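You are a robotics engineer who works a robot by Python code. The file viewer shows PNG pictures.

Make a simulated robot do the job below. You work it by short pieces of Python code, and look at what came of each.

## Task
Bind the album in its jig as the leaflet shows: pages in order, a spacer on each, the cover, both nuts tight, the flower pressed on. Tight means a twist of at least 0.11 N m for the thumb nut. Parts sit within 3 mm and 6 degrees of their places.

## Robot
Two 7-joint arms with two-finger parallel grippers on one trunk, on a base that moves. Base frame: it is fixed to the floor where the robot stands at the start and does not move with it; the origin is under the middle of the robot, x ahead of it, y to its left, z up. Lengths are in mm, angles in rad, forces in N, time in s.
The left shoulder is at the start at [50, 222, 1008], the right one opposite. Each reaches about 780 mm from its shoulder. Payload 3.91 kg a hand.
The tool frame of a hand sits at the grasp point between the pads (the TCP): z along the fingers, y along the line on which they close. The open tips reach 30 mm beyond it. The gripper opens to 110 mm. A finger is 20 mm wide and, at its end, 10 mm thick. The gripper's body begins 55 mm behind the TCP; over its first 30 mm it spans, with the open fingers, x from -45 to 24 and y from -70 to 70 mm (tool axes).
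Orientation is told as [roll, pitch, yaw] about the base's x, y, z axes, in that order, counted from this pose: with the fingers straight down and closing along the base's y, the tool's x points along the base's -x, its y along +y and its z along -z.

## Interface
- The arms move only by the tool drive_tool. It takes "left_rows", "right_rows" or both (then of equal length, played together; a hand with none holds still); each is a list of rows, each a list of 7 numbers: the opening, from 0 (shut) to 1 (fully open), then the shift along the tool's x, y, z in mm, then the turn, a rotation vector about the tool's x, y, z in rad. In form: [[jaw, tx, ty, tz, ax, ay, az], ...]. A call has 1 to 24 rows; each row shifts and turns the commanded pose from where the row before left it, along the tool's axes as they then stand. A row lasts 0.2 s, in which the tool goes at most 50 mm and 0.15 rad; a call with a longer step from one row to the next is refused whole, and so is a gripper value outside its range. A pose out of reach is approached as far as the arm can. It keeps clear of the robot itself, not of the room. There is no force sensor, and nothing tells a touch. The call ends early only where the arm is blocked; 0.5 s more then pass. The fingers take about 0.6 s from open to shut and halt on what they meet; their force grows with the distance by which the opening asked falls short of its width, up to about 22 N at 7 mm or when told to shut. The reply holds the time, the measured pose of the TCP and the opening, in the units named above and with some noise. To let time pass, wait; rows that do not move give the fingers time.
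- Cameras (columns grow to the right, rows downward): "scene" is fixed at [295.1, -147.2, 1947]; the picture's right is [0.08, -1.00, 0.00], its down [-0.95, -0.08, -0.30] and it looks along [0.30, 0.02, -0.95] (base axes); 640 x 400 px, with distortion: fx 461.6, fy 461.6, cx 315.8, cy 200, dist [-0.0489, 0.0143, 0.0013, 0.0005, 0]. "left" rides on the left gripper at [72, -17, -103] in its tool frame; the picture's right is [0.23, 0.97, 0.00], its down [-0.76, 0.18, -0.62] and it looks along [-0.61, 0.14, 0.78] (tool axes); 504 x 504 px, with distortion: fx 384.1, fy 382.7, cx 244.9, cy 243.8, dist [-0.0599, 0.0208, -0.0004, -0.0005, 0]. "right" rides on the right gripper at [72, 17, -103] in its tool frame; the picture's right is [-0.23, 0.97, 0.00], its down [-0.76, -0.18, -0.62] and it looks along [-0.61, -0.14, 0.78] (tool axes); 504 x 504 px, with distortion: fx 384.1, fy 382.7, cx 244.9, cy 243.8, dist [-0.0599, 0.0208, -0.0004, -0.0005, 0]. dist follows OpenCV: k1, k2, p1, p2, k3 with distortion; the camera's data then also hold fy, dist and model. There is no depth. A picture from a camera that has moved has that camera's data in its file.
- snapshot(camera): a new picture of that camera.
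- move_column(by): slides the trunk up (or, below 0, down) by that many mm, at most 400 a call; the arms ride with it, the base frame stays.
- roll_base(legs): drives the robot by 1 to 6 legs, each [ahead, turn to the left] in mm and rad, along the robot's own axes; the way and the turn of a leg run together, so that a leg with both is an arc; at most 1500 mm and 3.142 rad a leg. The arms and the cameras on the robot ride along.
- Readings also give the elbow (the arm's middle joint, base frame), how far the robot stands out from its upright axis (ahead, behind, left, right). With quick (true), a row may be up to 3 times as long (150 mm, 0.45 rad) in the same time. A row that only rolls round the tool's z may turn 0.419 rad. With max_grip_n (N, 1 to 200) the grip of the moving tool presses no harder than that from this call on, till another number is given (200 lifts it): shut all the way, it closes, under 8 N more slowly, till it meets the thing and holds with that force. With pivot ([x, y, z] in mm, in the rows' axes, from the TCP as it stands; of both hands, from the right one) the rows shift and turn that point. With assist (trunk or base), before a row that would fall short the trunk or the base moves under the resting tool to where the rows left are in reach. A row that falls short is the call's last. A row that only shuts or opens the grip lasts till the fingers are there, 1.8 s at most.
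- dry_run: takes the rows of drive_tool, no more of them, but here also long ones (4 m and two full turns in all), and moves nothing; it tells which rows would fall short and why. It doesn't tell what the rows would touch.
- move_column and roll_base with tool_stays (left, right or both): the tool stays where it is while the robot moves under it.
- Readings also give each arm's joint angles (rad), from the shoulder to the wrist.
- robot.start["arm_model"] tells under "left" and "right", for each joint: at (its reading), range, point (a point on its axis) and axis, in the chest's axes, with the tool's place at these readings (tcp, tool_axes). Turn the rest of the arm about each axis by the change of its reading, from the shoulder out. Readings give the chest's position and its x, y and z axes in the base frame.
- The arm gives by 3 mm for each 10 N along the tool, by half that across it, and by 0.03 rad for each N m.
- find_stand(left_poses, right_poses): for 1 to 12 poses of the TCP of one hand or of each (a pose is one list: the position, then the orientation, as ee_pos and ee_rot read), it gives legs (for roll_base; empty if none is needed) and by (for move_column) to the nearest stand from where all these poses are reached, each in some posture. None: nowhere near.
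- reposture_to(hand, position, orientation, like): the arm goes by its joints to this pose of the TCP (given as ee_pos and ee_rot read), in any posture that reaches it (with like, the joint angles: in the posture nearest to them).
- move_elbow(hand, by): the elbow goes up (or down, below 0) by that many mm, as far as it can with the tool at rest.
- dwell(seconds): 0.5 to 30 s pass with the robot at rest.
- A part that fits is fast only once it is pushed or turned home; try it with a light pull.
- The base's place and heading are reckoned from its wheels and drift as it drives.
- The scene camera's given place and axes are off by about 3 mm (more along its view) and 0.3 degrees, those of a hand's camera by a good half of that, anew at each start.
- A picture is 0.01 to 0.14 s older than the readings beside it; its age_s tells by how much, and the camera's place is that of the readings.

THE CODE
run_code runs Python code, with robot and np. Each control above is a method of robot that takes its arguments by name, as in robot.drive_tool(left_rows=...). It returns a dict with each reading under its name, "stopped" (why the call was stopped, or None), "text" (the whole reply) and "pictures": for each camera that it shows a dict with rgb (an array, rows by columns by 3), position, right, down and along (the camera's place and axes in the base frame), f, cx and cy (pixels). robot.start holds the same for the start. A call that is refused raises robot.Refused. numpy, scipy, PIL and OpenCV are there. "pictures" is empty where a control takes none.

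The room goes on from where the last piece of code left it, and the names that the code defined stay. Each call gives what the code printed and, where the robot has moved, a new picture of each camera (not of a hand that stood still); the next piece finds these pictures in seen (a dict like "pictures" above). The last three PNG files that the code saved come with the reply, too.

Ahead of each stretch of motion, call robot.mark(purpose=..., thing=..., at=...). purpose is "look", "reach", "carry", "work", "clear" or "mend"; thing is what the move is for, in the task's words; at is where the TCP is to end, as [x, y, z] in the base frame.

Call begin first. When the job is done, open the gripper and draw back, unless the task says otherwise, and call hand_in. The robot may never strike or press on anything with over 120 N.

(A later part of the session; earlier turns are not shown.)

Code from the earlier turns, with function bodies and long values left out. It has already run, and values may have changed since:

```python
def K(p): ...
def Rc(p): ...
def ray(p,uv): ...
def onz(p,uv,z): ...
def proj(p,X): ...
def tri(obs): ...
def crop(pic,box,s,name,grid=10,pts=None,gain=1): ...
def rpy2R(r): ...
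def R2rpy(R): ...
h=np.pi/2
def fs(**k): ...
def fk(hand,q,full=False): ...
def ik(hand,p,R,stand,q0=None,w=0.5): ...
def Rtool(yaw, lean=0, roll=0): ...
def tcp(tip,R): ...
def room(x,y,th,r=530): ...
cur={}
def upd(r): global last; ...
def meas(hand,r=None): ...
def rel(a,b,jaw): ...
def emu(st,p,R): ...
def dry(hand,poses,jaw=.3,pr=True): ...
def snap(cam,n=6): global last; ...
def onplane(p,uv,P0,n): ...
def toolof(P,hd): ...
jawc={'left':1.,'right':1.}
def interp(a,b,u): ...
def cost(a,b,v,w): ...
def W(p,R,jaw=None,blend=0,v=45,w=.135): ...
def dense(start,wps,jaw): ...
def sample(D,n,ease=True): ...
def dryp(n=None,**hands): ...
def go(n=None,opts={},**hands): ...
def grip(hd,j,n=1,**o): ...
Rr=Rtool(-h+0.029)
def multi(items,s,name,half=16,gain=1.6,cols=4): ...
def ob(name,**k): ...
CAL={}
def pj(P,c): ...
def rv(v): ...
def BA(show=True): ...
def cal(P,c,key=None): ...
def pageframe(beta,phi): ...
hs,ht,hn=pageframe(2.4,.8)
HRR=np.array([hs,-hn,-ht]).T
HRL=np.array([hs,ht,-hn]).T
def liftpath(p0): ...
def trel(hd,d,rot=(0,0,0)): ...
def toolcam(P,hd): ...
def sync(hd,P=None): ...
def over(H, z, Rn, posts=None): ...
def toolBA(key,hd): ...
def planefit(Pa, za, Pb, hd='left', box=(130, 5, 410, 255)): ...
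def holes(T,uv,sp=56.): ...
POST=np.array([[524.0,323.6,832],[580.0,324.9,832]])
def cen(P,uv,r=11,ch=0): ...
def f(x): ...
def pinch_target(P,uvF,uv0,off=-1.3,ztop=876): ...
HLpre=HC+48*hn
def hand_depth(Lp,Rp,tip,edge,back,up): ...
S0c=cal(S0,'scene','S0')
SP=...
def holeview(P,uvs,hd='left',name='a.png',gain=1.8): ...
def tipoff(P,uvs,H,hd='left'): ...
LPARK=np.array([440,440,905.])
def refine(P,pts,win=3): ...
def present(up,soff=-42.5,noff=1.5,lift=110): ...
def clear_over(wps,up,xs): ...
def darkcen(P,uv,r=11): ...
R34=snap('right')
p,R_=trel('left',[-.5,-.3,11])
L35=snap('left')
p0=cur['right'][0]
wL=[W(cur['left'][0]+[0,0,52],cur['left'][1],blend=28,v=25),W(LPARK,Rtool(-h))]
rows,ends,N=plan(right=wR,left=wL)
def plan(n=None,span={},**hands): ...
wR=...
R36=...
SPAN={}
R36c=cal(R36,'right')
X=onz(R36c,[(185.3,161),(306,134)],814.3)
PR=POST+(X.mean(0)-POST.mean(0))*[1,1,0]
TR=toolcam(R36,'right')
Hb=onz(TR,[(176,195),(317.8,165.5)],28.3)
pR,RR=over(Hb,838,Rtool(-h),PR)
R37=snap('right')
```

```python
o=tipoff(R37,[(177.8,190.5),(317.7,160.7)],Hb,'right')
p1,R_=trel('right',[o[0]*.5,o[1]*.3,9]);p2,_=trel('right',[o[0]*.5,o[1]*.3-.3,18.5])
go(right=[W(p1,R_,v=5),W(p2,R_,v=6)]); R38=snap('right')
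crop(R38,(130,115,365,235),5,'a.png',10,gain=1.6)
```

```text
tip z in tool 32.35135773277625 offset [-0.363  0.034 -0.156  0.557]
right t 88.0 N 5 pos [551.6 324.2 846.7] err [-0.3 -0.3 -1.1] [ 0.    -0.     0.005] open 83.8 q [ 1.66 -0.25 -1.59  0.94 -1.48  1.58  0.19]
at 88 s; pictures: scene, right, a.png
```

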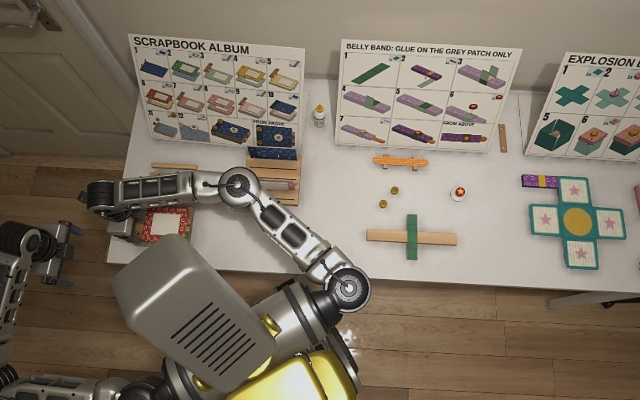

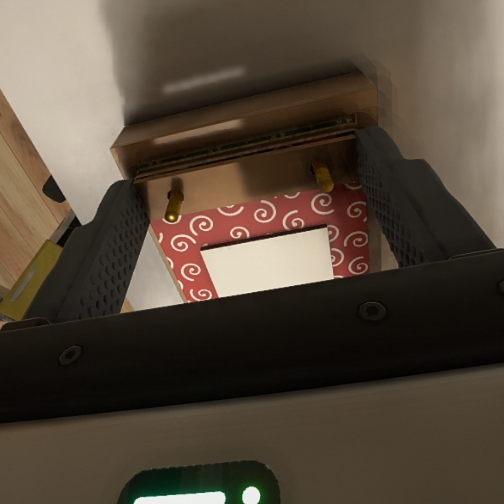

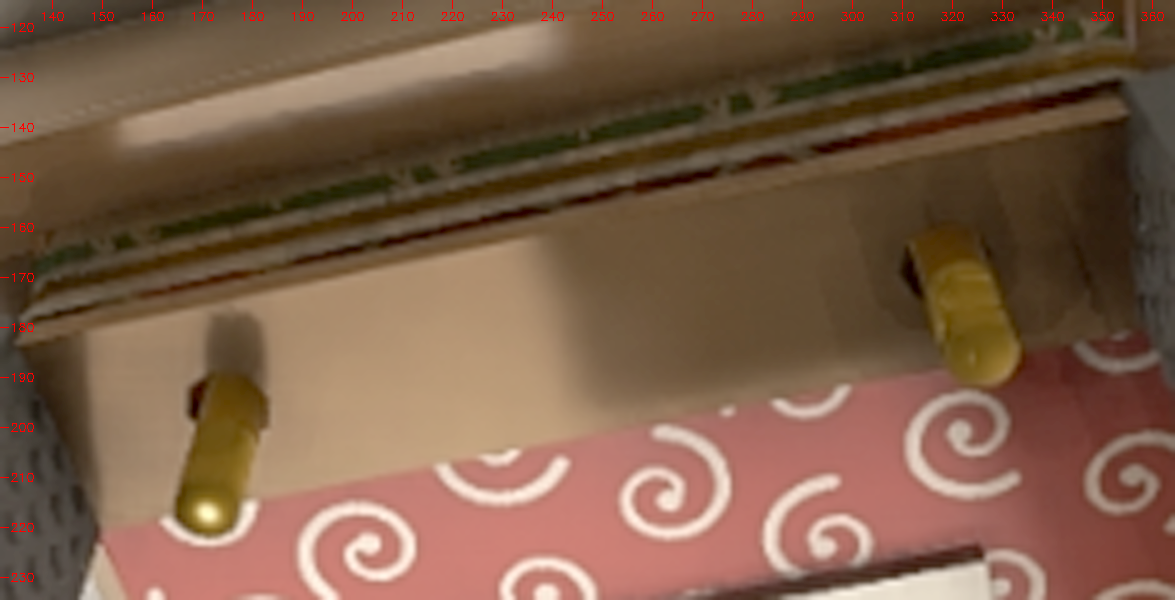

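```python
robot.mark(purpose='clear',thing='spacer',at=list(cur['right'][0]+[0,0,50]))
grip('right',.9,max_grip_n=200)
R39=snap('right');crop(R39,(100,90,400,270),4,'a.png',20,gain=1.4)
robot.mark(purpose='reach',thing='pink page',at=[675,-28.5,881])
wR=[W(cur['right'][0]+[0,0,50],cur['right'][1],blend=28,v=35),W([640,110,942],Rr,jaw=.15,blend=70),W([675.5,-28.5,942],Rr,blend=18),W([675.5,-28.5,920],Rr,v=15)]
if dryp(right=wR):
    go(right=wR);R40=snap('right');crop(R40,(180,0,340,230),5,'b.png',10,gain=1.4)
```

```text
right grip 98.6 None [551.4 324.1 846.5]
dry 12 every row is in reach
right t 91.3 N 12 pos [677.4 -26.6 916.1] err [ 1.9  1.9 -3.9] [-0.     0.002  0.006] open 17.1 q [ 1.74  1.04 -1.42  2.08 -1.35  1.79  0.06]
at 91 s; pictures: scene, right, a.png, b.png
```

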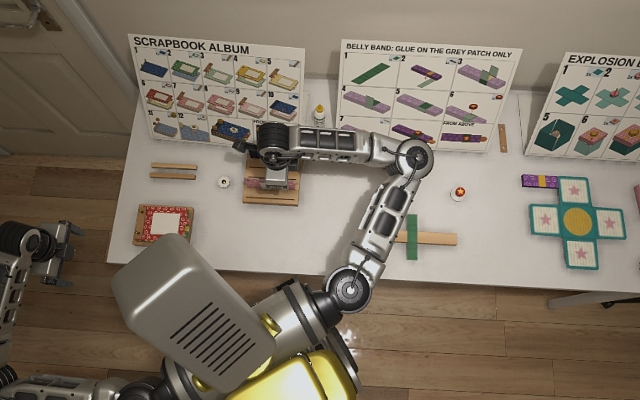

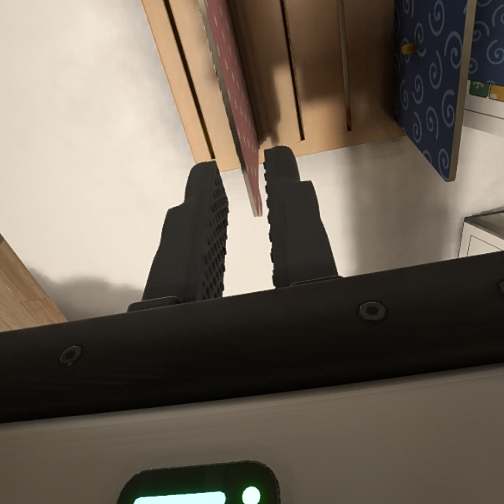

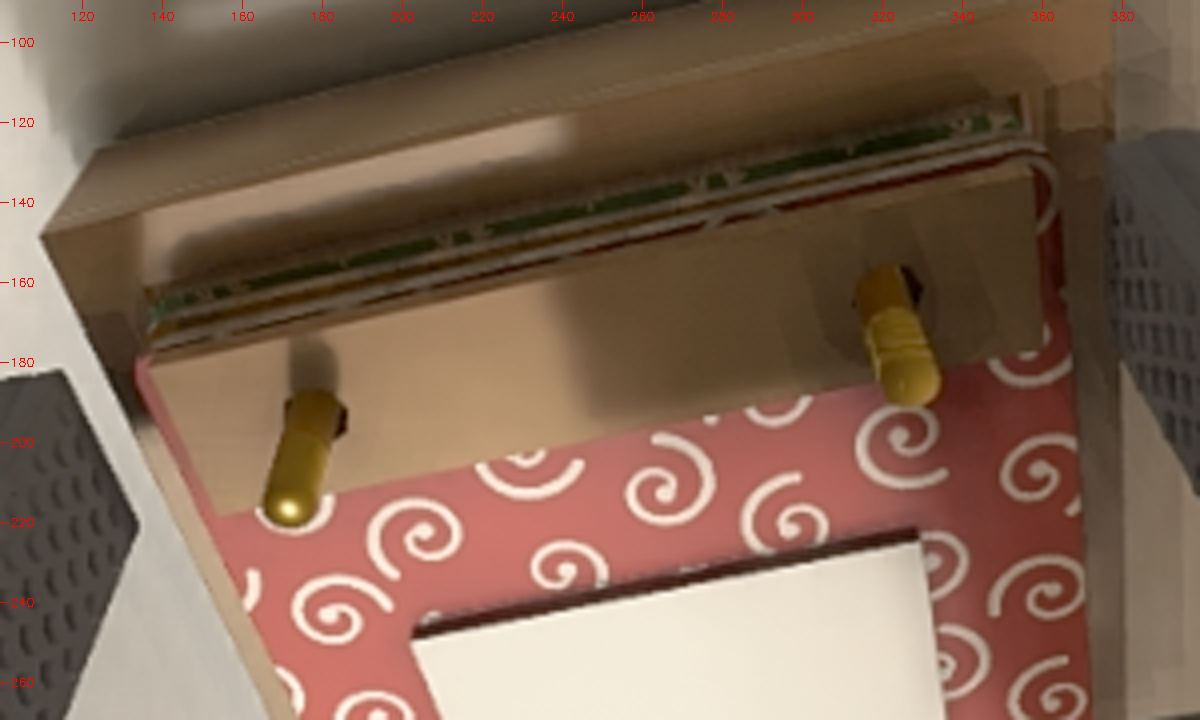

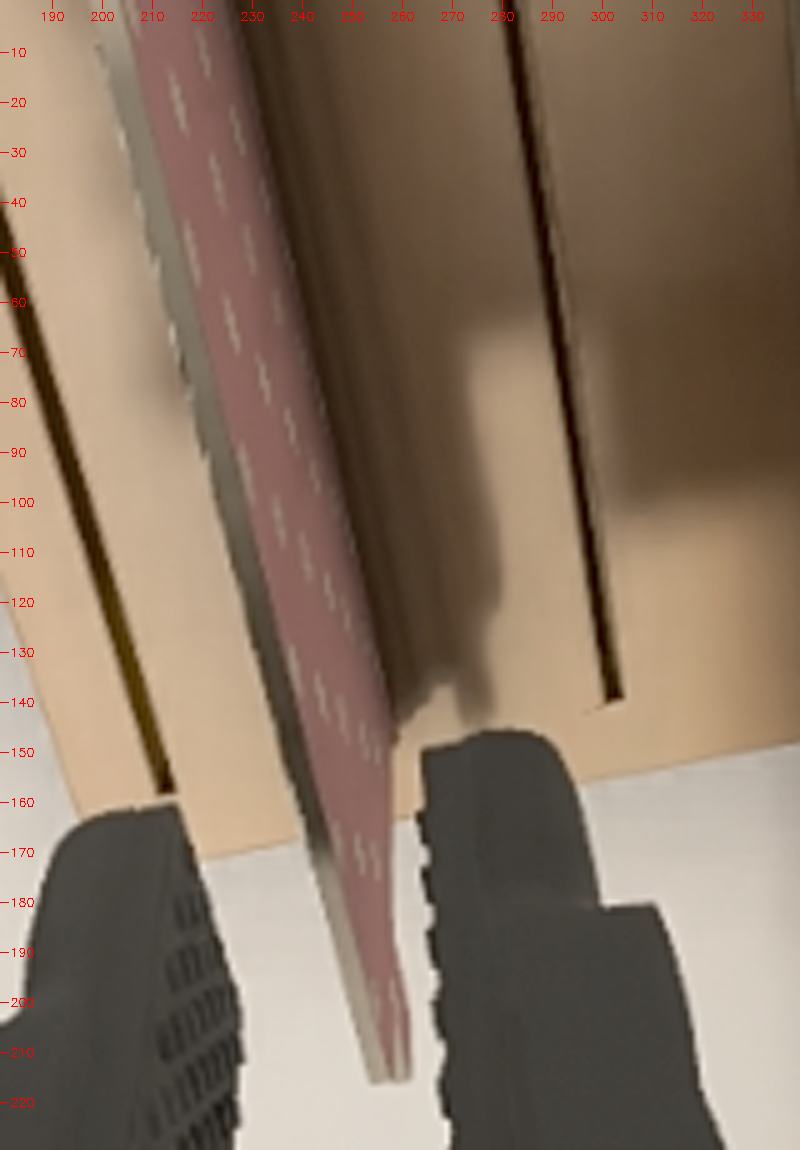

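```python
pt=pinch_target(R40,(255.7,216.3),(201,0)); a=toolof(R40,'right');print(pt,a[0],cur['right'][0])
cur['right']=interp(cur['right'],a,.7)
wR=[W(pt+[0,0,27],Rr,blend=6,v=12),W(pt-[0,0,1],Rr,v=12)]
wL=[W(HLpre,HRL)]
if dryp(right=wR,left=wL):
    go(right=wR,left=wL); r=grip('right',0)
    if 2.5<r['right_opening']<6:
        up=meas('right')[0][2]-876
        wR=present(up,lift=95)
        robot.mark(purpose='carry',thing='pink page',at=list(wR[-1]['p']))
        if dryp(right=wR):
            go(right=wR); L41=snap('left');R41=snap('right')
            crop(L41,(115,0,405,290),4,'a.png',20,gain=1.3)
            crop(R41,(120,0,300,200),5,'b.png',20,gain=1.3)
```

```text
edge [678.306 -52.879 876.    675.971  33.479 876.   ] yaw 0.027025050239112725
[676.317 -27.388 881.   ] [678.471 -26.536 917.044] [675.5 -28.5 920. ]
dry 9 every row is in reach
right t 93.6 N 9 pos [674.1 -28.9 880.7] err [-2.2 -1.5  0.7] [-0.001 -0.001 -0.003] open 17.1 q [ 1.67  1.06 -1.45  2.12 -1.42  1.72  0.07]
left t 93.6 N 9 pos [605.  180.6 955.8] err [-0.3 -2.   1.4] [-0.003 -0.    -0.002] open 109.9 q [ 1.55  0.59 -1.25  1.91  1.66 -1.09 -1.58]
right grip 4.2 None [674.4 -28.9 880.5]
dry 12 every row is in reach
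right t 96.9 N 12 pos [626.3 104.  954.9] err [-0.4 -1.4 -0.7] [-0.003  0.01  -0.007] open 4.2 q [ 1.62  0.9  -1.38  1.83 -0.86  1.26  0.69]
at 97 s; pictures: scene, right, left, a.png, b.png
```

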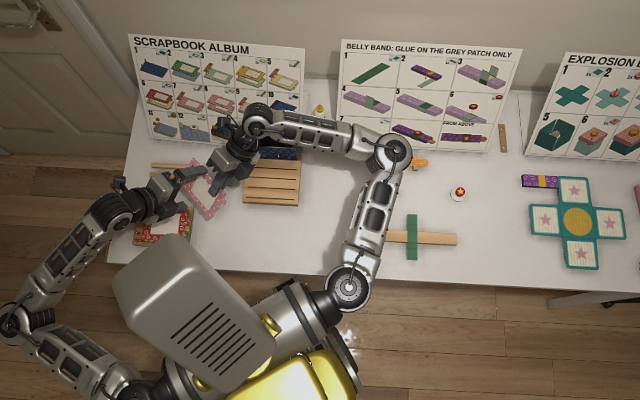

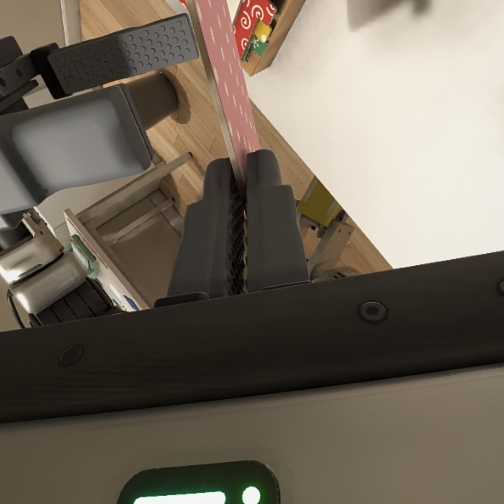

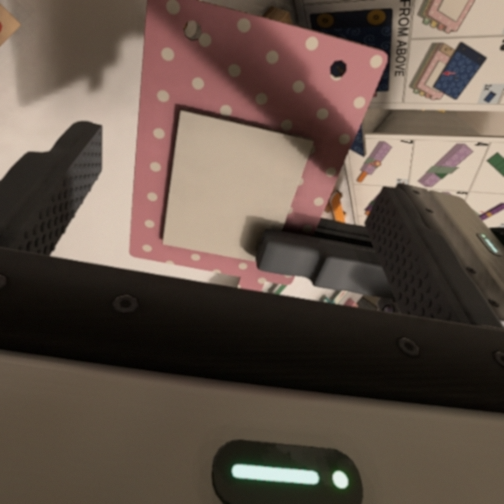

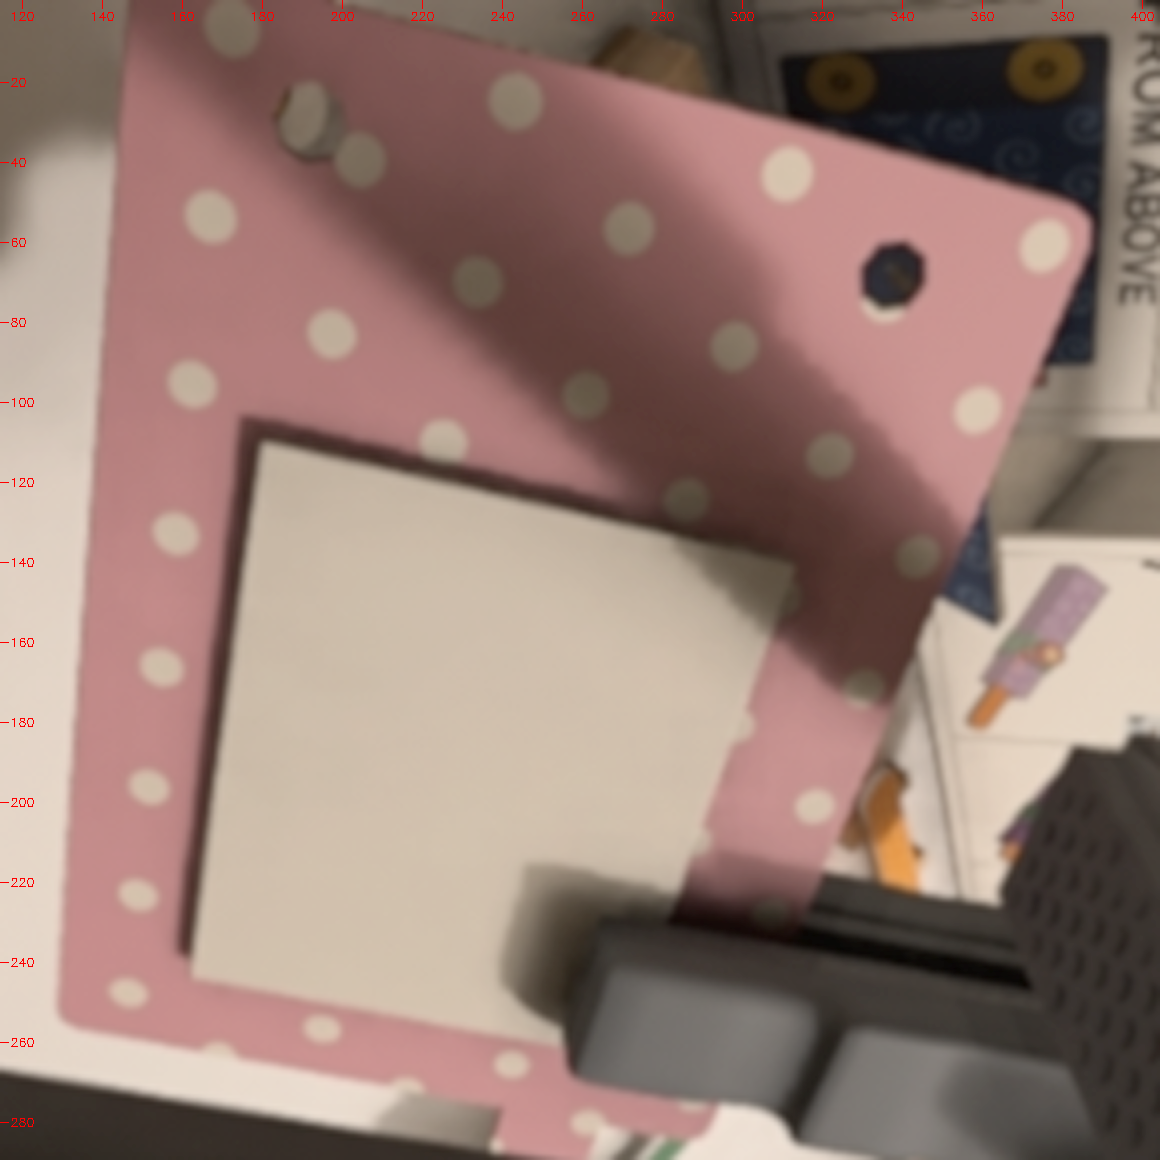

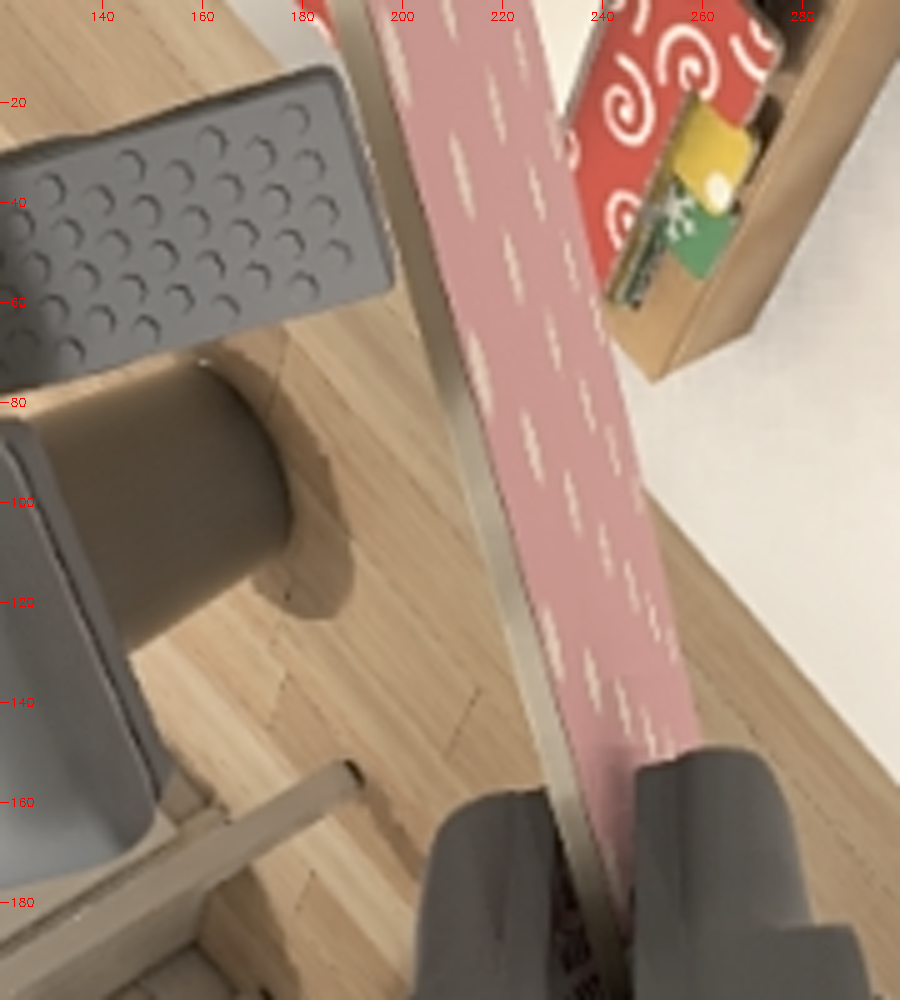

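```python
T=toolcam(L41,'left');Hp=holes(T,[(191.7,29.7),(337.8,68.3)],56.1);print(Hp)
m=Hp.mean(0);dz=(m[2]+47.6)/2-23.3
p,R=trel('left',[m[0]-45,m[1]-.3,dz],[-.012,0,-(Hp[1,0]-Hp[0,0])/56]);print(dz)
robot.mark(purpose='reach',thing='pink page (handover to the left hand)',at=list(p))
go(left=[W(p,R,v=14)])
grip('left',0)
L42=snap('left');R42=snap('right')
crop(R42,(100,0,330,200),4,'a.png',20,gain=1.3)
crop(L42,(120,0,430,140),4,'b.png',20,gain=1.3)
print(SP['C'],'leaflet feet',onz(S0c,[(485,151.5),(523,154)],780))
for z in (1000,1025,1050): print(z,onz(S0c,[(523.5,48.5),(566,52)],z).ravel())
st=(last['chest position'][0],last['chest position'][1],.593,last['chest position'][2]);print(st)
for ln in (.35,.4,.5):
    Rl=Rtool(np.pi+.046,-ln)
    for x in (868,878):
        print(ln,x,ik('right',tcp([x,-616,784],Rl),Rl,st,[1.3,1.6,-1.5,.6,-1.3,1.3,-.5]))
    for yw in (np.pi+.023,.023):
        Rl=Rtool(yw,-ln);print('  posts',yw,ik('right',tcp([552+12*np.cos(yw),324,825],Rl),Rl,st,[1.5,-.2,-1.5,1,-1.6,1.6,2 if yw>1 else -1.3]))
```

```text
[[ 44.579 -29.603  49.109]
 [ 44.135  26.495  49.109]]
25.054470174801732
left t 97.7 N 2 pos [617.5 170.2 937.6] err [ 0.7 -1.   2.4] [ 0.     0.002 -0.003] open 109.9 q [ 1.51  0.55 -1.28  1.9   1.6  -1.05 -1.57]
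left grip 89.1 None [615.3 170.5 936.7]
[[ 854.998 -616.767  782.   ]
 [ 911.923 -614.135  782.   ]] leaflet feet [[ 837.912 -566.414  780.   ]
 [ 839.717 -671.861  780.   ]]
1000 [1017.814 -590.254 1000.    1018.102 -694.414 1000.   ]
1025 [ 998.823 -578.503 1025.     999.103 -679.91  1025.   ]
1050 [ 979.832 -566.751 1050.     980.105 -665.407 1050.   ]
(243.7, -39.9, 0.593, 1007.8)
0.35 868 (array([ 1.354,  1.719, -1.566,  0.599, -1.175,  1.191, -0.63 ]), np.float64(0.0007070581831476662))
0.35 878 (array([ 1.333,  1.651, -1.538,  0.485, -1.165,  1.213, -0.673]), np.float64(0.0012846812905903794))
  posts 3.1645926535897932 (array([ 1.681, -0.338, -1.621,  1.087, -1.759,  1.684,  1.976]), np.float64(0.0002792126084959191))
  posts 0.023 (array([ 1.541, -0.274, -1.339,  0.605, -1.435,  1.723, -1.662]), np.float64(0.0032702804339622116))
0.4 868 (array([ 1.39 ,  1.774, -1.612,  0.686, -1.149,  1.126, -0.616]), np.float64(0.0010315056550776961))
0.4 878 (array([ 1.37 ,  1.716, -1.598,  0.594, -1.127,  1.141, -0.65 ]), np.float64(0.000973303891344491))
  posts 3.1645926535897932 (array([ 1.69 , -0.354, -1.643,  1.097, -1.782,  1.692,  1.999]), np.float64(0.0003301775293201551))
  posts 0.023 (array([ 1.535, -0.291, -1.32 ,  0.538, -1.415,  1.739, -1.705]), np.float64(0.004356126123379937))
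0.5 868 (array([ 1.471,  1.864, -1.686,  0.817, -1.123,  1.011, -0.611]), np.float64(0.0015508558388595537))
0.5 878 (array([ 1.457,  1.816, -1.686,  0.748, -1.094,  1.018, -0.635]), np.float64(0.0014377167726416687))
  posts 3.1645926535897932 (array([ 1.706, -0.388, -1.688,  1.112, -1.827,  1.71 ,  2.044]), np.float64(0.000440534327769267))
  posts 0.023 (array([ 1.537, -0.355, -1.283,  0.342, -1.38 ,  1.782, -1.82 ]), np.float64(0.011583068086223324))
at 99 s; pictures: scene, left, a.png, b.png
```

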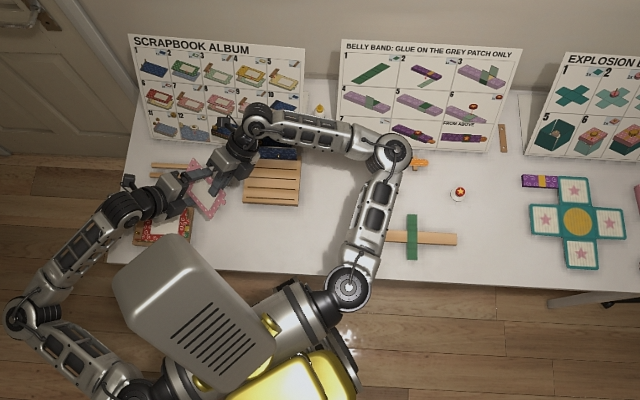

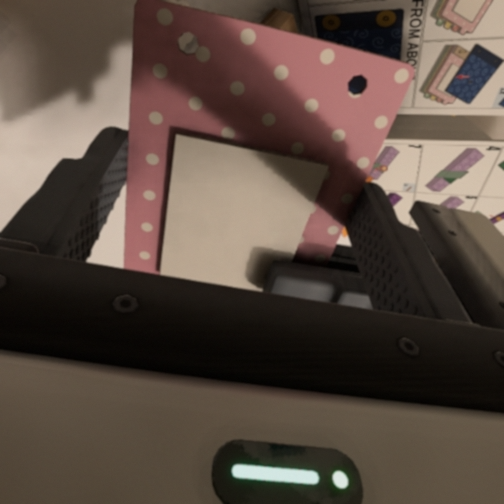

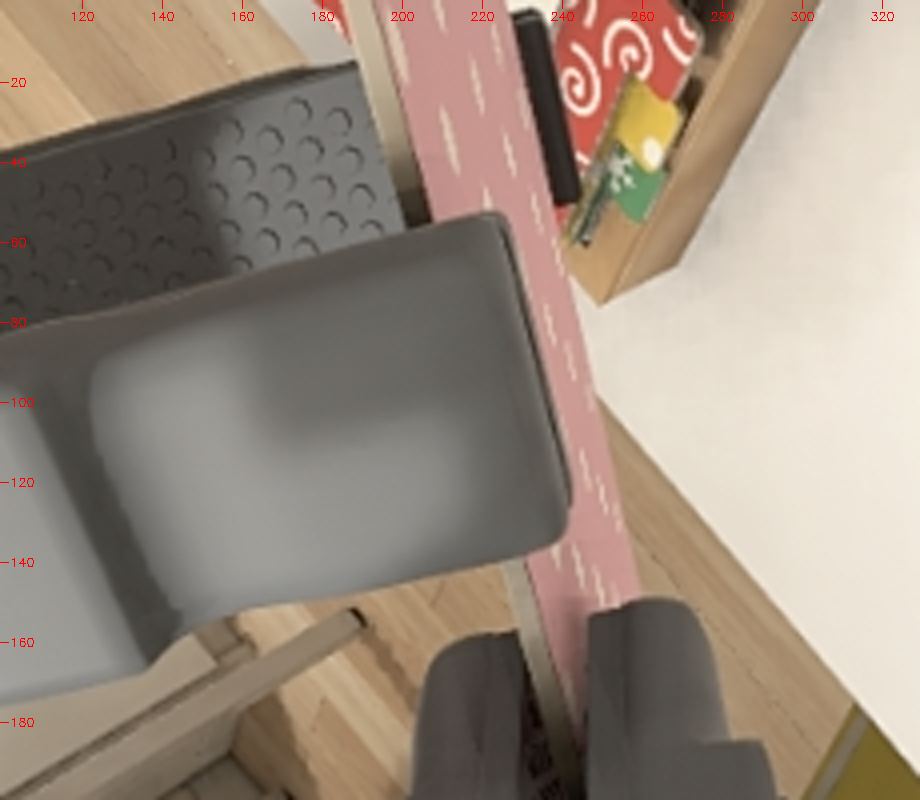

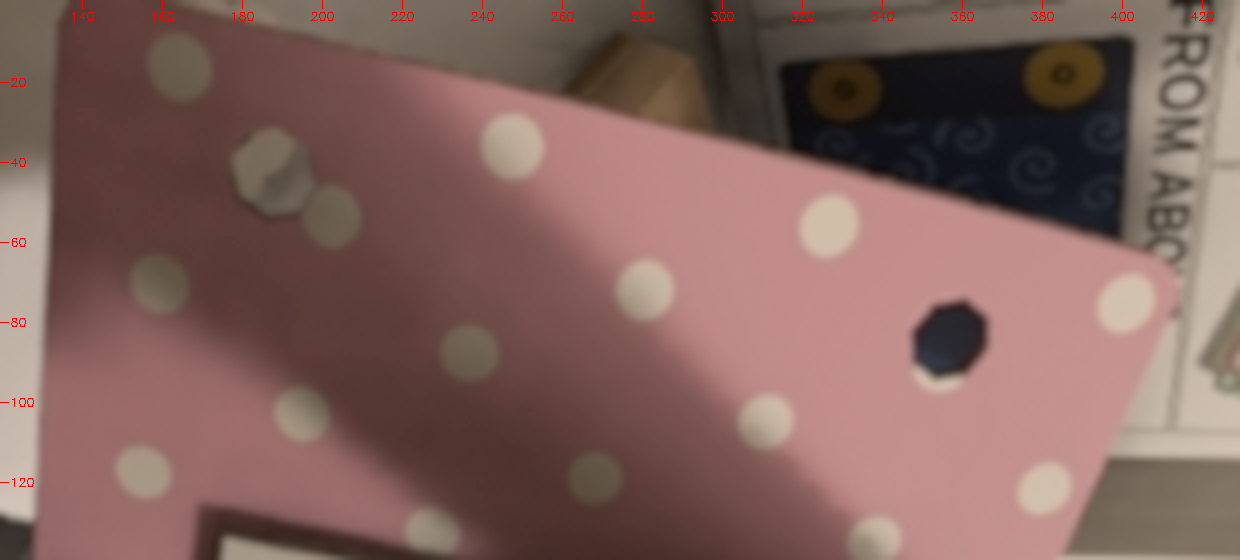

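```python
T=toolcam(L42,'left');Hp=holes(T,[(187.6,42.5),(356.9,84.3)],56.1);print(Hp)
pL,RL=over(Hp,846,Rtool(-h))
robot.mark(purpose='carry',thing='pink page',at=list(pL))
grip('right',.15)
cur['left']=interp(cur['left'],toolof(L42,'left'),.4)
LN=.36;RC=Rtool(np.pi+.046,-LN);gC=tcp([879,-615.7,783.9],RC);preC=gC-26*RC[:,2]+[0,0,4];print(gC,preC)
wR=[W(cur['right'][0]+42*ht,HRR,blend=18),W([690,-230,965],Rtool(-2.2,-.1),blend=120,jaw=.32,v=49),W(preC-65*RC[:,2]+[-15,0,0],RC,blend=45,v=49),W(preC,RC,v=22)]
wL=[W(cur['left'][0]-12*ht,cur['left'][1],blend=6,v=12),W(pL+[0,0,22],RL,blend=12),W(pL,RL,v=12)]
rows,ends,N=plan(right=wR,left=wL)
box=np.array([[x,y,z] for x in(-45,24) for y in(-55,55) for z in(-55,-85)]+[[x,y,z] for x in(-50,50) for y in(-50,50) for z in(-110,-230)]+[[95,y,z] for y in(-5,40) for z in(-80,-130)]+[[10,y,30] for y in(-28,28)])
for (q,j) in ends['right']:
    c=box@q[1].T+q[0]; g=838+(c[:,2]-780)*.535-c[:,0]; k=~((c[:,1]<-575)&(c[:,1]>-663))&(c[:,2]<1060); print(q[0].round(0),j,round(g[k].min()),round(c[:,2].min()),end=' | ')
dryp(right=wR,left=wL)
```

```text
[[ 45.076 -28.324  25.171]
 [ 45.319  27.775  25.171]]
right grip 16.2 None [626.3 103.9 954.9]
[ 868.443 -616.186  811.977] [ 859.294 -616.607  840.31 ]
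[638.  95. 971.] 0.15 181 930 | [653.  55. 983.] 0.32 183 942 | [659.   7. 980.] 0.32 190 940 | [665. -41. 977.] 0.32 193 938 | [672. -89. 974.] 0.32 198 937 | [ 678. -137.  971.] 0.32 201 936 | [ 686. -185.  967.] 0.32 201 934 | [ 696. -232.  962.] 0.32 194 931 | [ 708. -278.  956.] 0.32 179 927 | [ 722. -324.  949.] 0.32 162 921 | [ 737. -370.  942.] 0.32 144 914 | [ 753. -415.  934.] 0.32 125 907 | [ 768. -461.  927.] 0.32 107 900 | [ 784. -506.  920.] 0.32 90 893 | [ 799. -551.  912.] 0.32 83 886 | [ 816. -596.  902.] 0.32 58 877 | [ 830. -614.  886.] 0.32 90 861 | [ 842. -617.  868.] 0.32 70 843 | [ 854. -617.  850.] 0.32 48 825 | [ 859. -617.  840.] 0.32 37 816 | dry 20 every row is in reach
at 99 s; pictures: scene, right
```

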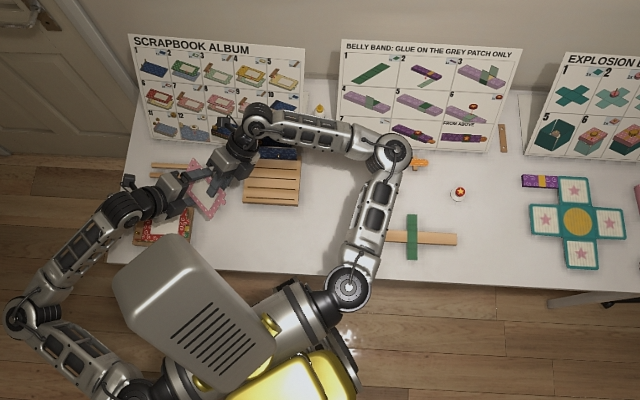

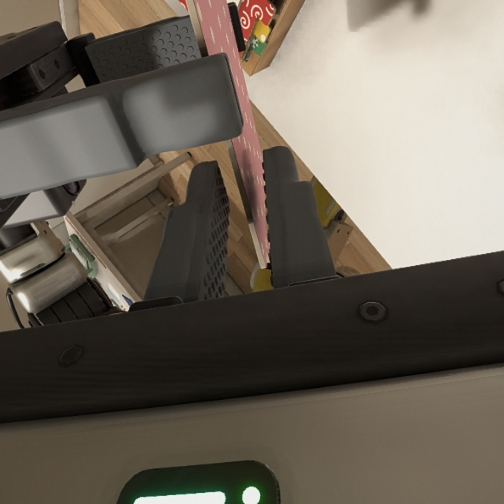

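```python
go(right=wR,left=wL); L43=snap('left');R43=snap('right')
crop(L43,(120,0,430,140),4,'a.png',20,gain=1.5,pts=proj(cal(L43,'left'),np.r_[POST,[CAL['X']['jig1']]]))
crop(R43,(130,0,380,300),4,'b.png',20,gain=1.4)
```

```text
right t 103.7 N 20 pos [ 856.  -620.   842.3] err [-3.3 -3.4  2. ] [ 0.001  0.002 -0.   ] open 35.1 q [ 1.54  1.73 -1.5   0.59 -1.4   1.31 -0.61]
left t 103.7 N 20 pos [553.  279.5 872. ] err [-0.1  0.4  0.8] [-0.004 -0.    -0.002] open 89.1 q [ 1.68  0.52 -1.53  1.73  1.68 -1.64 -0.94]
at 104 s; pictures: scene, right, left, a.png, b.png
```

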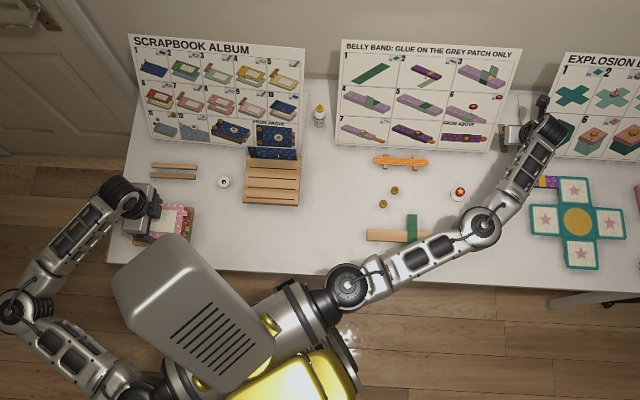

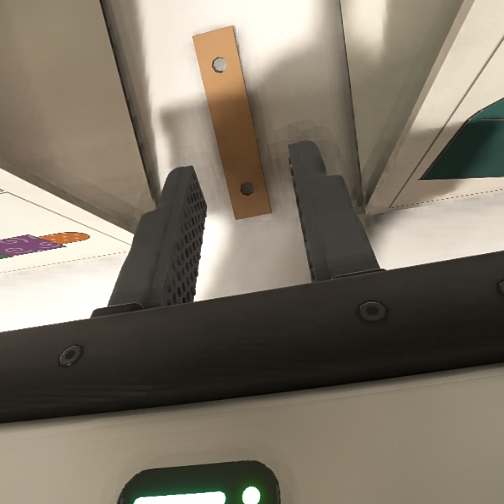

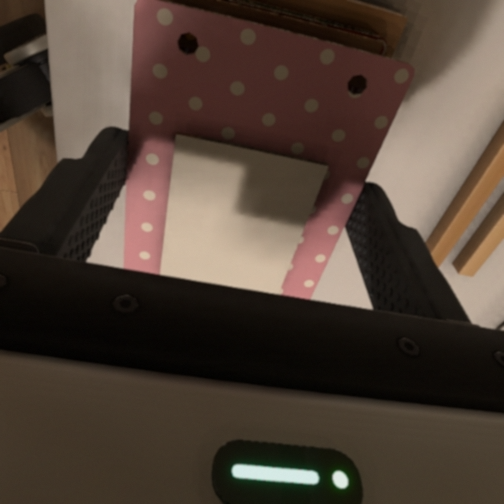

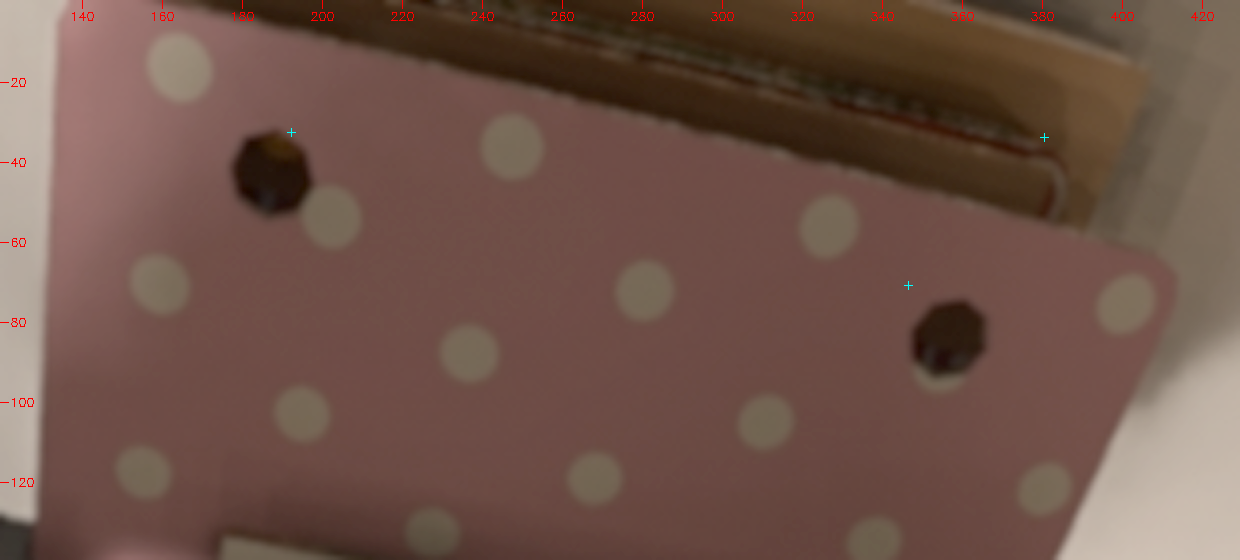

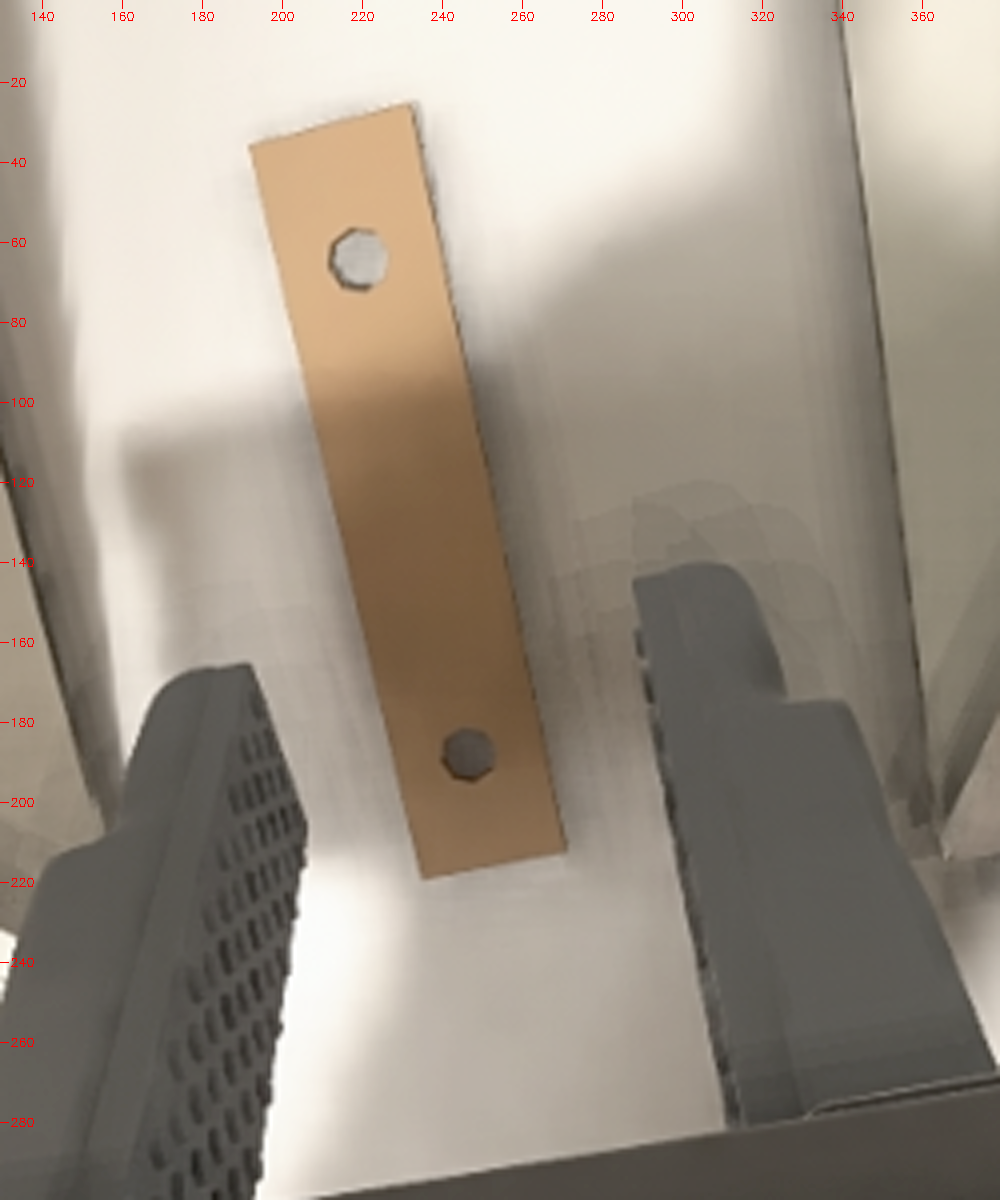

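```python
from scipy.optimize import brentq
def holesW(Pc,uv,sp=56.):
    z=brentq(lambda z:np.linalg.norm(np.subtract(*onz(Pc,uv,z)))-sp,740,900); return onz(Pc,uv,z)
R43c=cal(R43,'right');a=toolof(R43,'right')
Xc=holesW(R43c,[(246.4,188),(219,64.3)]);print(Xc,a[0],meas('right')[0])
Cc=onz(R43c,[(235,219.5),(271.3,212),(232.3,25),(191.7,35.7)],Xc[0,2]);print(Cc,np.linalg.norm(Cc-np.roll(Cc,1,0),axis=1))
print('leaflet feet',onz(R43c,[(156,208),(365,213),(339,0),(130,110)],780))
d=Xc[1]-Xc[0];yc=np.arctan2(d[1],d[0]);RC=Rtool(np.pi+yc,-LN)
ztab=Xc[0,2]-1.6
tip=Xc.mean(0)-4.5*d/56;tip[2]=ztab+9.6*np.sin(LN)-.8
gC=tcp(tip,RC);print(yc,gC)
cur['right']=a
T=toolcam(L43,'left');Hp=holes(T,[(187.4,42.5),(356.7,84.1)],56.1)
cur['left']=interp(cur['left'],interp(toolof(L43,'left'),meas('left'),.4),.85)
pL,RL=over(Hp,837.5,Rtool(-h));print(pL-cur['left'][0])
```

```text
[[ 856.946 -616.243  781.602]
 [ 912.881 -613.549  781.602]] [ 856.014 -620.128  842.481] [ 856.  -620.   842.3]
[[ 842.457 -608.118  781.602]
 [ 843.554 -626.193  781.602]
 [ 927.224 -622.076  781.602]
 [ 926.379 -604.012  781.602]] [84.022 18.108 83.771 18.084]
leaflet feet [[ 853.792 -569.784  780.   ]
 [ 836.042 -670.549  780.   ]
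 [ 928.964 -667.508  780.   ]
 [ 901.391 -568.624  780.   ]]
0.048120688689879884 [ 869.863 -615.621  810.661]
[-0.01  -0.059 -9.385]
at 104 s; pictures: none, as the robot has not moved
```

```python
E=onplane(R43c,[(365,213),(420,107),(474,0)],[0,-670,0],np.array([0,1.,0]));print(E,(E[2,0]-E[0,0])/(E[2,2]-E[0,2]))
E=onplane(R43c,[(135,229),(68,194),(0,158)],[0,-569,0],np.array([0,1.,0]));print(E,(E[2,0]-E[0,0])/(E[2,2]-E[0,2]))
for pt_ in ([24,-51,-55],[24,-51,-85],[45,-45,-110]):
    c=gC+RC@pt_;print(c,838+(c[2]-780)*.535)
crop(R43,(0,0,504,300),2,'a.png',50,gain=1.3)
```

```text
[[ 836.827 -670.     782.814]
 [ 883.539 -670.     861.283]
 [ 900.152 -670.     888.711]] 0.5979868932595286
[[ 851.592 -569.     809.609]
 [ 875.414 -569.     851.858]
 [ 889.079 -569.     875.911]] 0.565391046958427
[ 870.493 -564.531  870.59 ] 886.4656961265557
[ 859.937 -565.04   898.667] 901.4868401465866
[ 871.06  -570.511  929.462] 917.9622611741246
at 104 s; pictures: a.png
```

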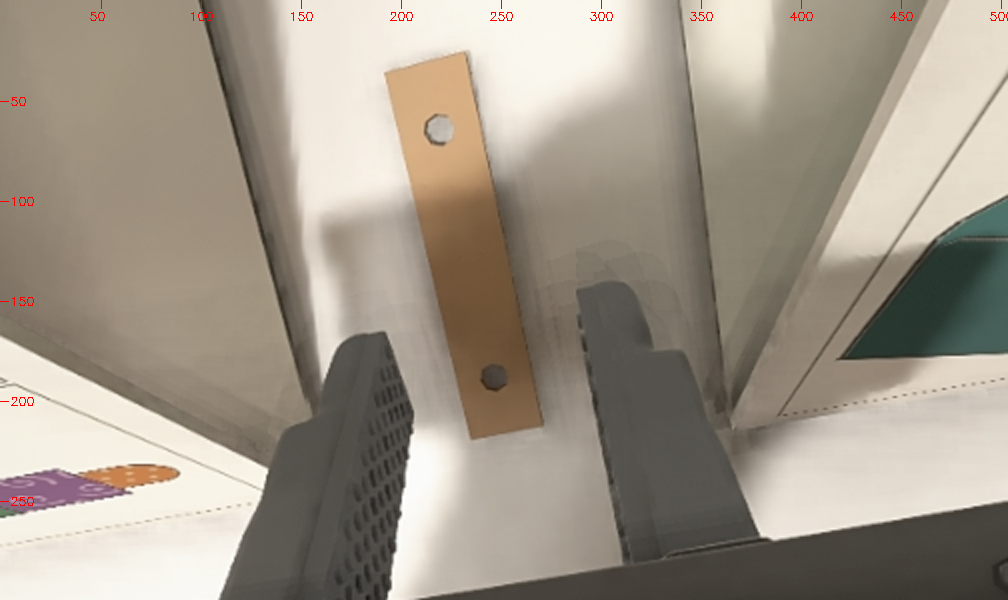

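```python
robot.mark(purpose='reach',thing='spacer',at=list(gC))
wR=[W(gC+[-2,0,11],RC,blend=5,v=12),W(gC,RC,v=5)]
if dryp(right=wR,left=[W(pL,RL,v=7)]):
    go(right=wR,left=[W(pL,RL,v=7)])
    L44=snap('left');R44=snap('right')
    holeview(L44,[(187.4,42.5),(356.7,84.1)])
    crop(R44,(170,20,330,300),4,'b.png',10,gain=1.4)
```

```text
dry 6 every row is in reach
right t 105.2 N 6 pos [ 870.5 -612.7  811.2] err [0.6 2.9 0.5] [ 0.001 -0.001 -0.   ] open 35.2 q [ 1.52  1.66 -1.68  0.51 -1.21  1.2  -0.65]
left t 105.2 N 6 pos [553.9 279.9 862.7] err [ 0.8  0.8 -0. ] [-0.004  0.002 -0.005] open 89.1 q [ 1.66  0.52 -1.54  1.73  1.66 -1.63 -0.94]
pred tips [188.487  36.404 353.005  76.839]
at 105 s; pictures: scene, right, left, a.png, b.png
```

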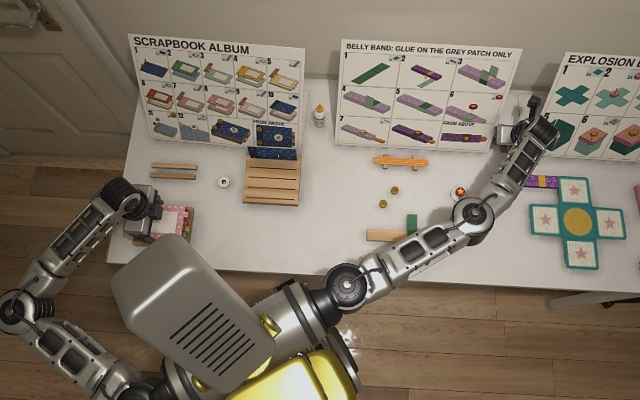

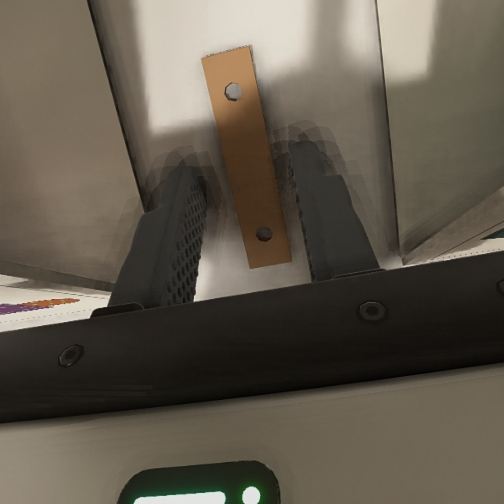

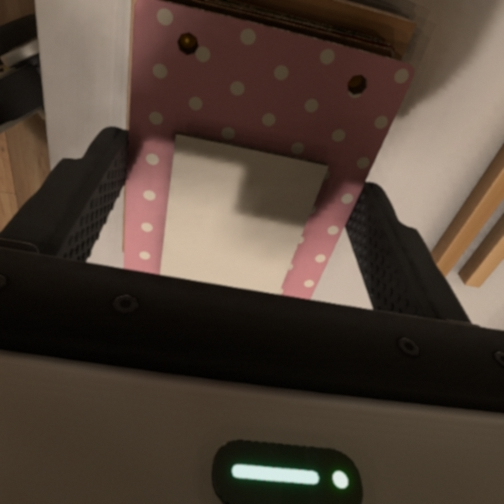

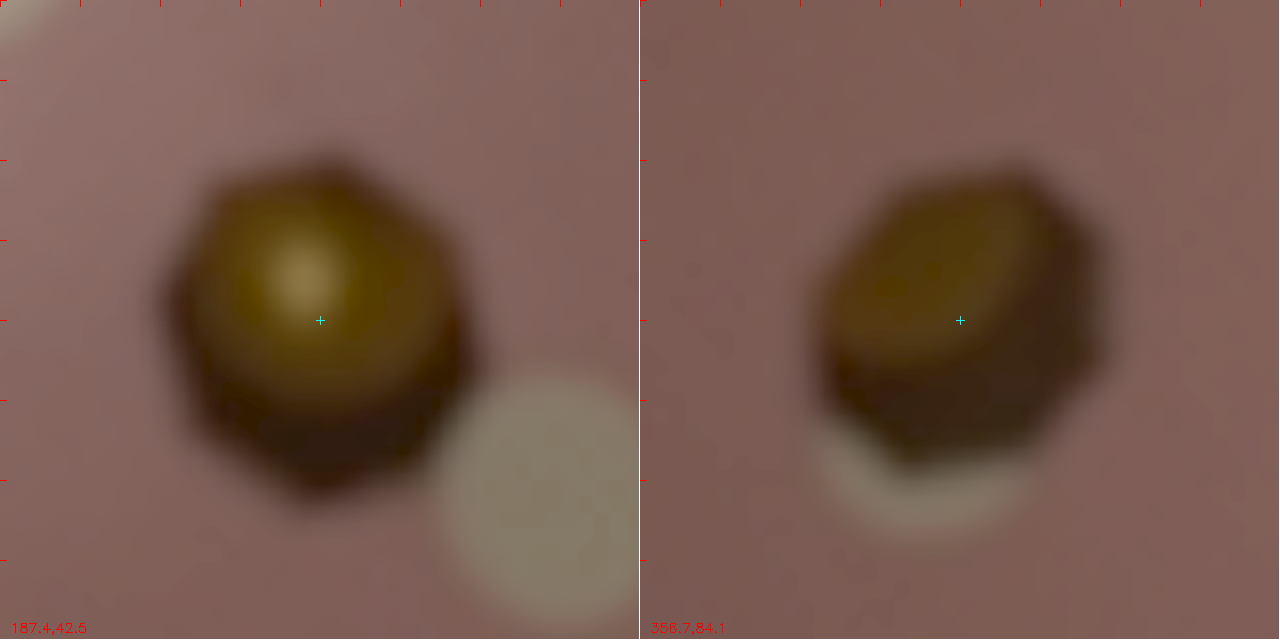

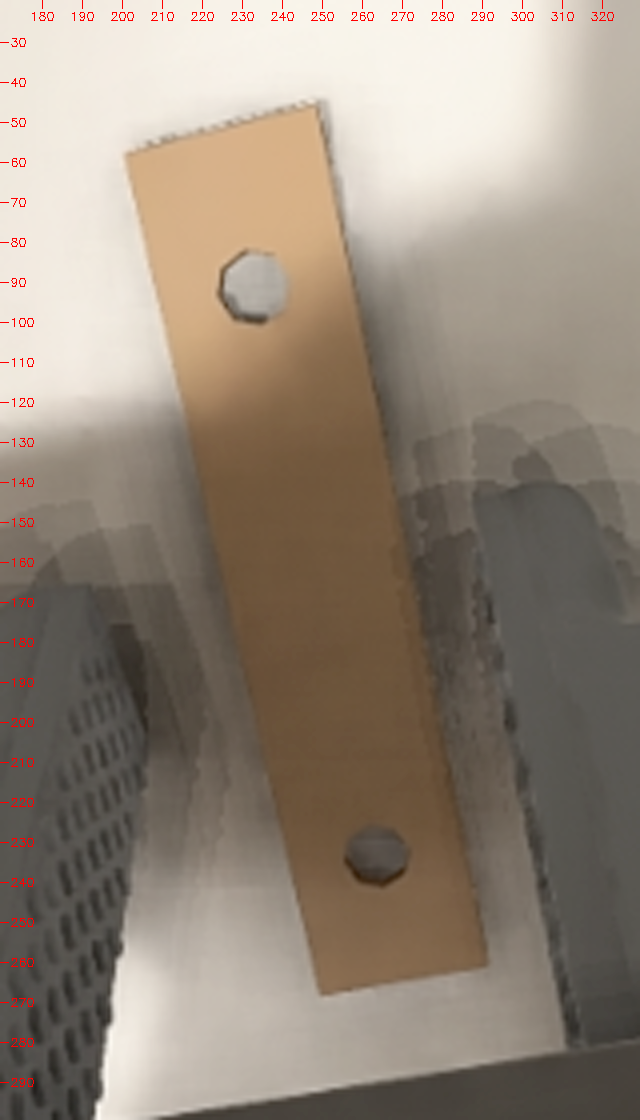

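```python
o=tipoff(L44,[(186.5,39.7),(352.3,79.3)],Hp)
R44c=cal(R44,'right');a=toolof(R44,'right')
Xc=holesW(R44c,[(263.6,233.2),(232.9,91)]);print(Xc,a[0])
Cc=holesW(R44c,[(249.5,268.5),(200.7,58)],84);print(Cc);Cc=holesW(R44c,[(291.5,260.8),(248.5,45)],84);print(Cc)
print('low corner',a[0]+a[1]@[-9.6,0,30],'holes in tool',(Xc-a[0])@a[1])
```

```text
tip z in tool 30.614249264364275 offset [-0.374 -0.877  0.011 -0.264]
[[ 857.039 -617.146  782.519]
 [ 912.972 -614.417  782.519]] [ 870.32  -614.106  812.602]
[[ 842.386 -608.845  782.299]
 [ 926.289 -604.805  782.299]]
[[ 843.475 -626.786  782.446]
 [ 927.375 -622.686  782.446]]
low corner [ 871.966 -613.976  781.147] holes in tool [[-23.192   2.486  23.379]
 [ 29.175   2.301  43.219]]
at 105 s; pictures: none, as the robot has not moved
```

```python
pr_=cur['right'][0]+cur['right'][1]@[0,2.0,0]+[0,0,-1.2]
p1,R_=trel('left',[o[0]*.6,o[1]*.7,7]);p2,_=trel('left',[o[0]*.6,o[1]*.7,17])
go(left=[W(p1,R_,v=4),W(p2,R_,v=6)],right=[W(pr_,cur['right'][1],v=3)]); L45=snap('left')
grip('right',0,max_grip_n=16);R45=snap('right')
crop(L45,(120,0,430,140),4,'a.png',20,gain=1.5)
crop(R45,(170,20,330,300),4,'b.png',10,gain=1.4)
```

```text
left t 106.9 N 5 pos [553.9 279.7 845.8] err [1.2 0.8 0.1] [-0.003  0.001 -0.002] open 89.1 q [ 1.64  0.52 -1.57  1.74  1.64 -1.59 -0.93]
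right t 106.9 N 5 pos [ 870.4 -613.2  811.2] err [0.4 4.4 1.7] [ 0.002 -0.003 -0.003] open 34.4 q [ 1.52  1.65 -1.7   0.49 -1.18  1.2  -0.67]
right grip 17.2 None [ 868.  -614.7  811.1]
at 109 s; pictures: scene, right, left, a.png, b.png
```

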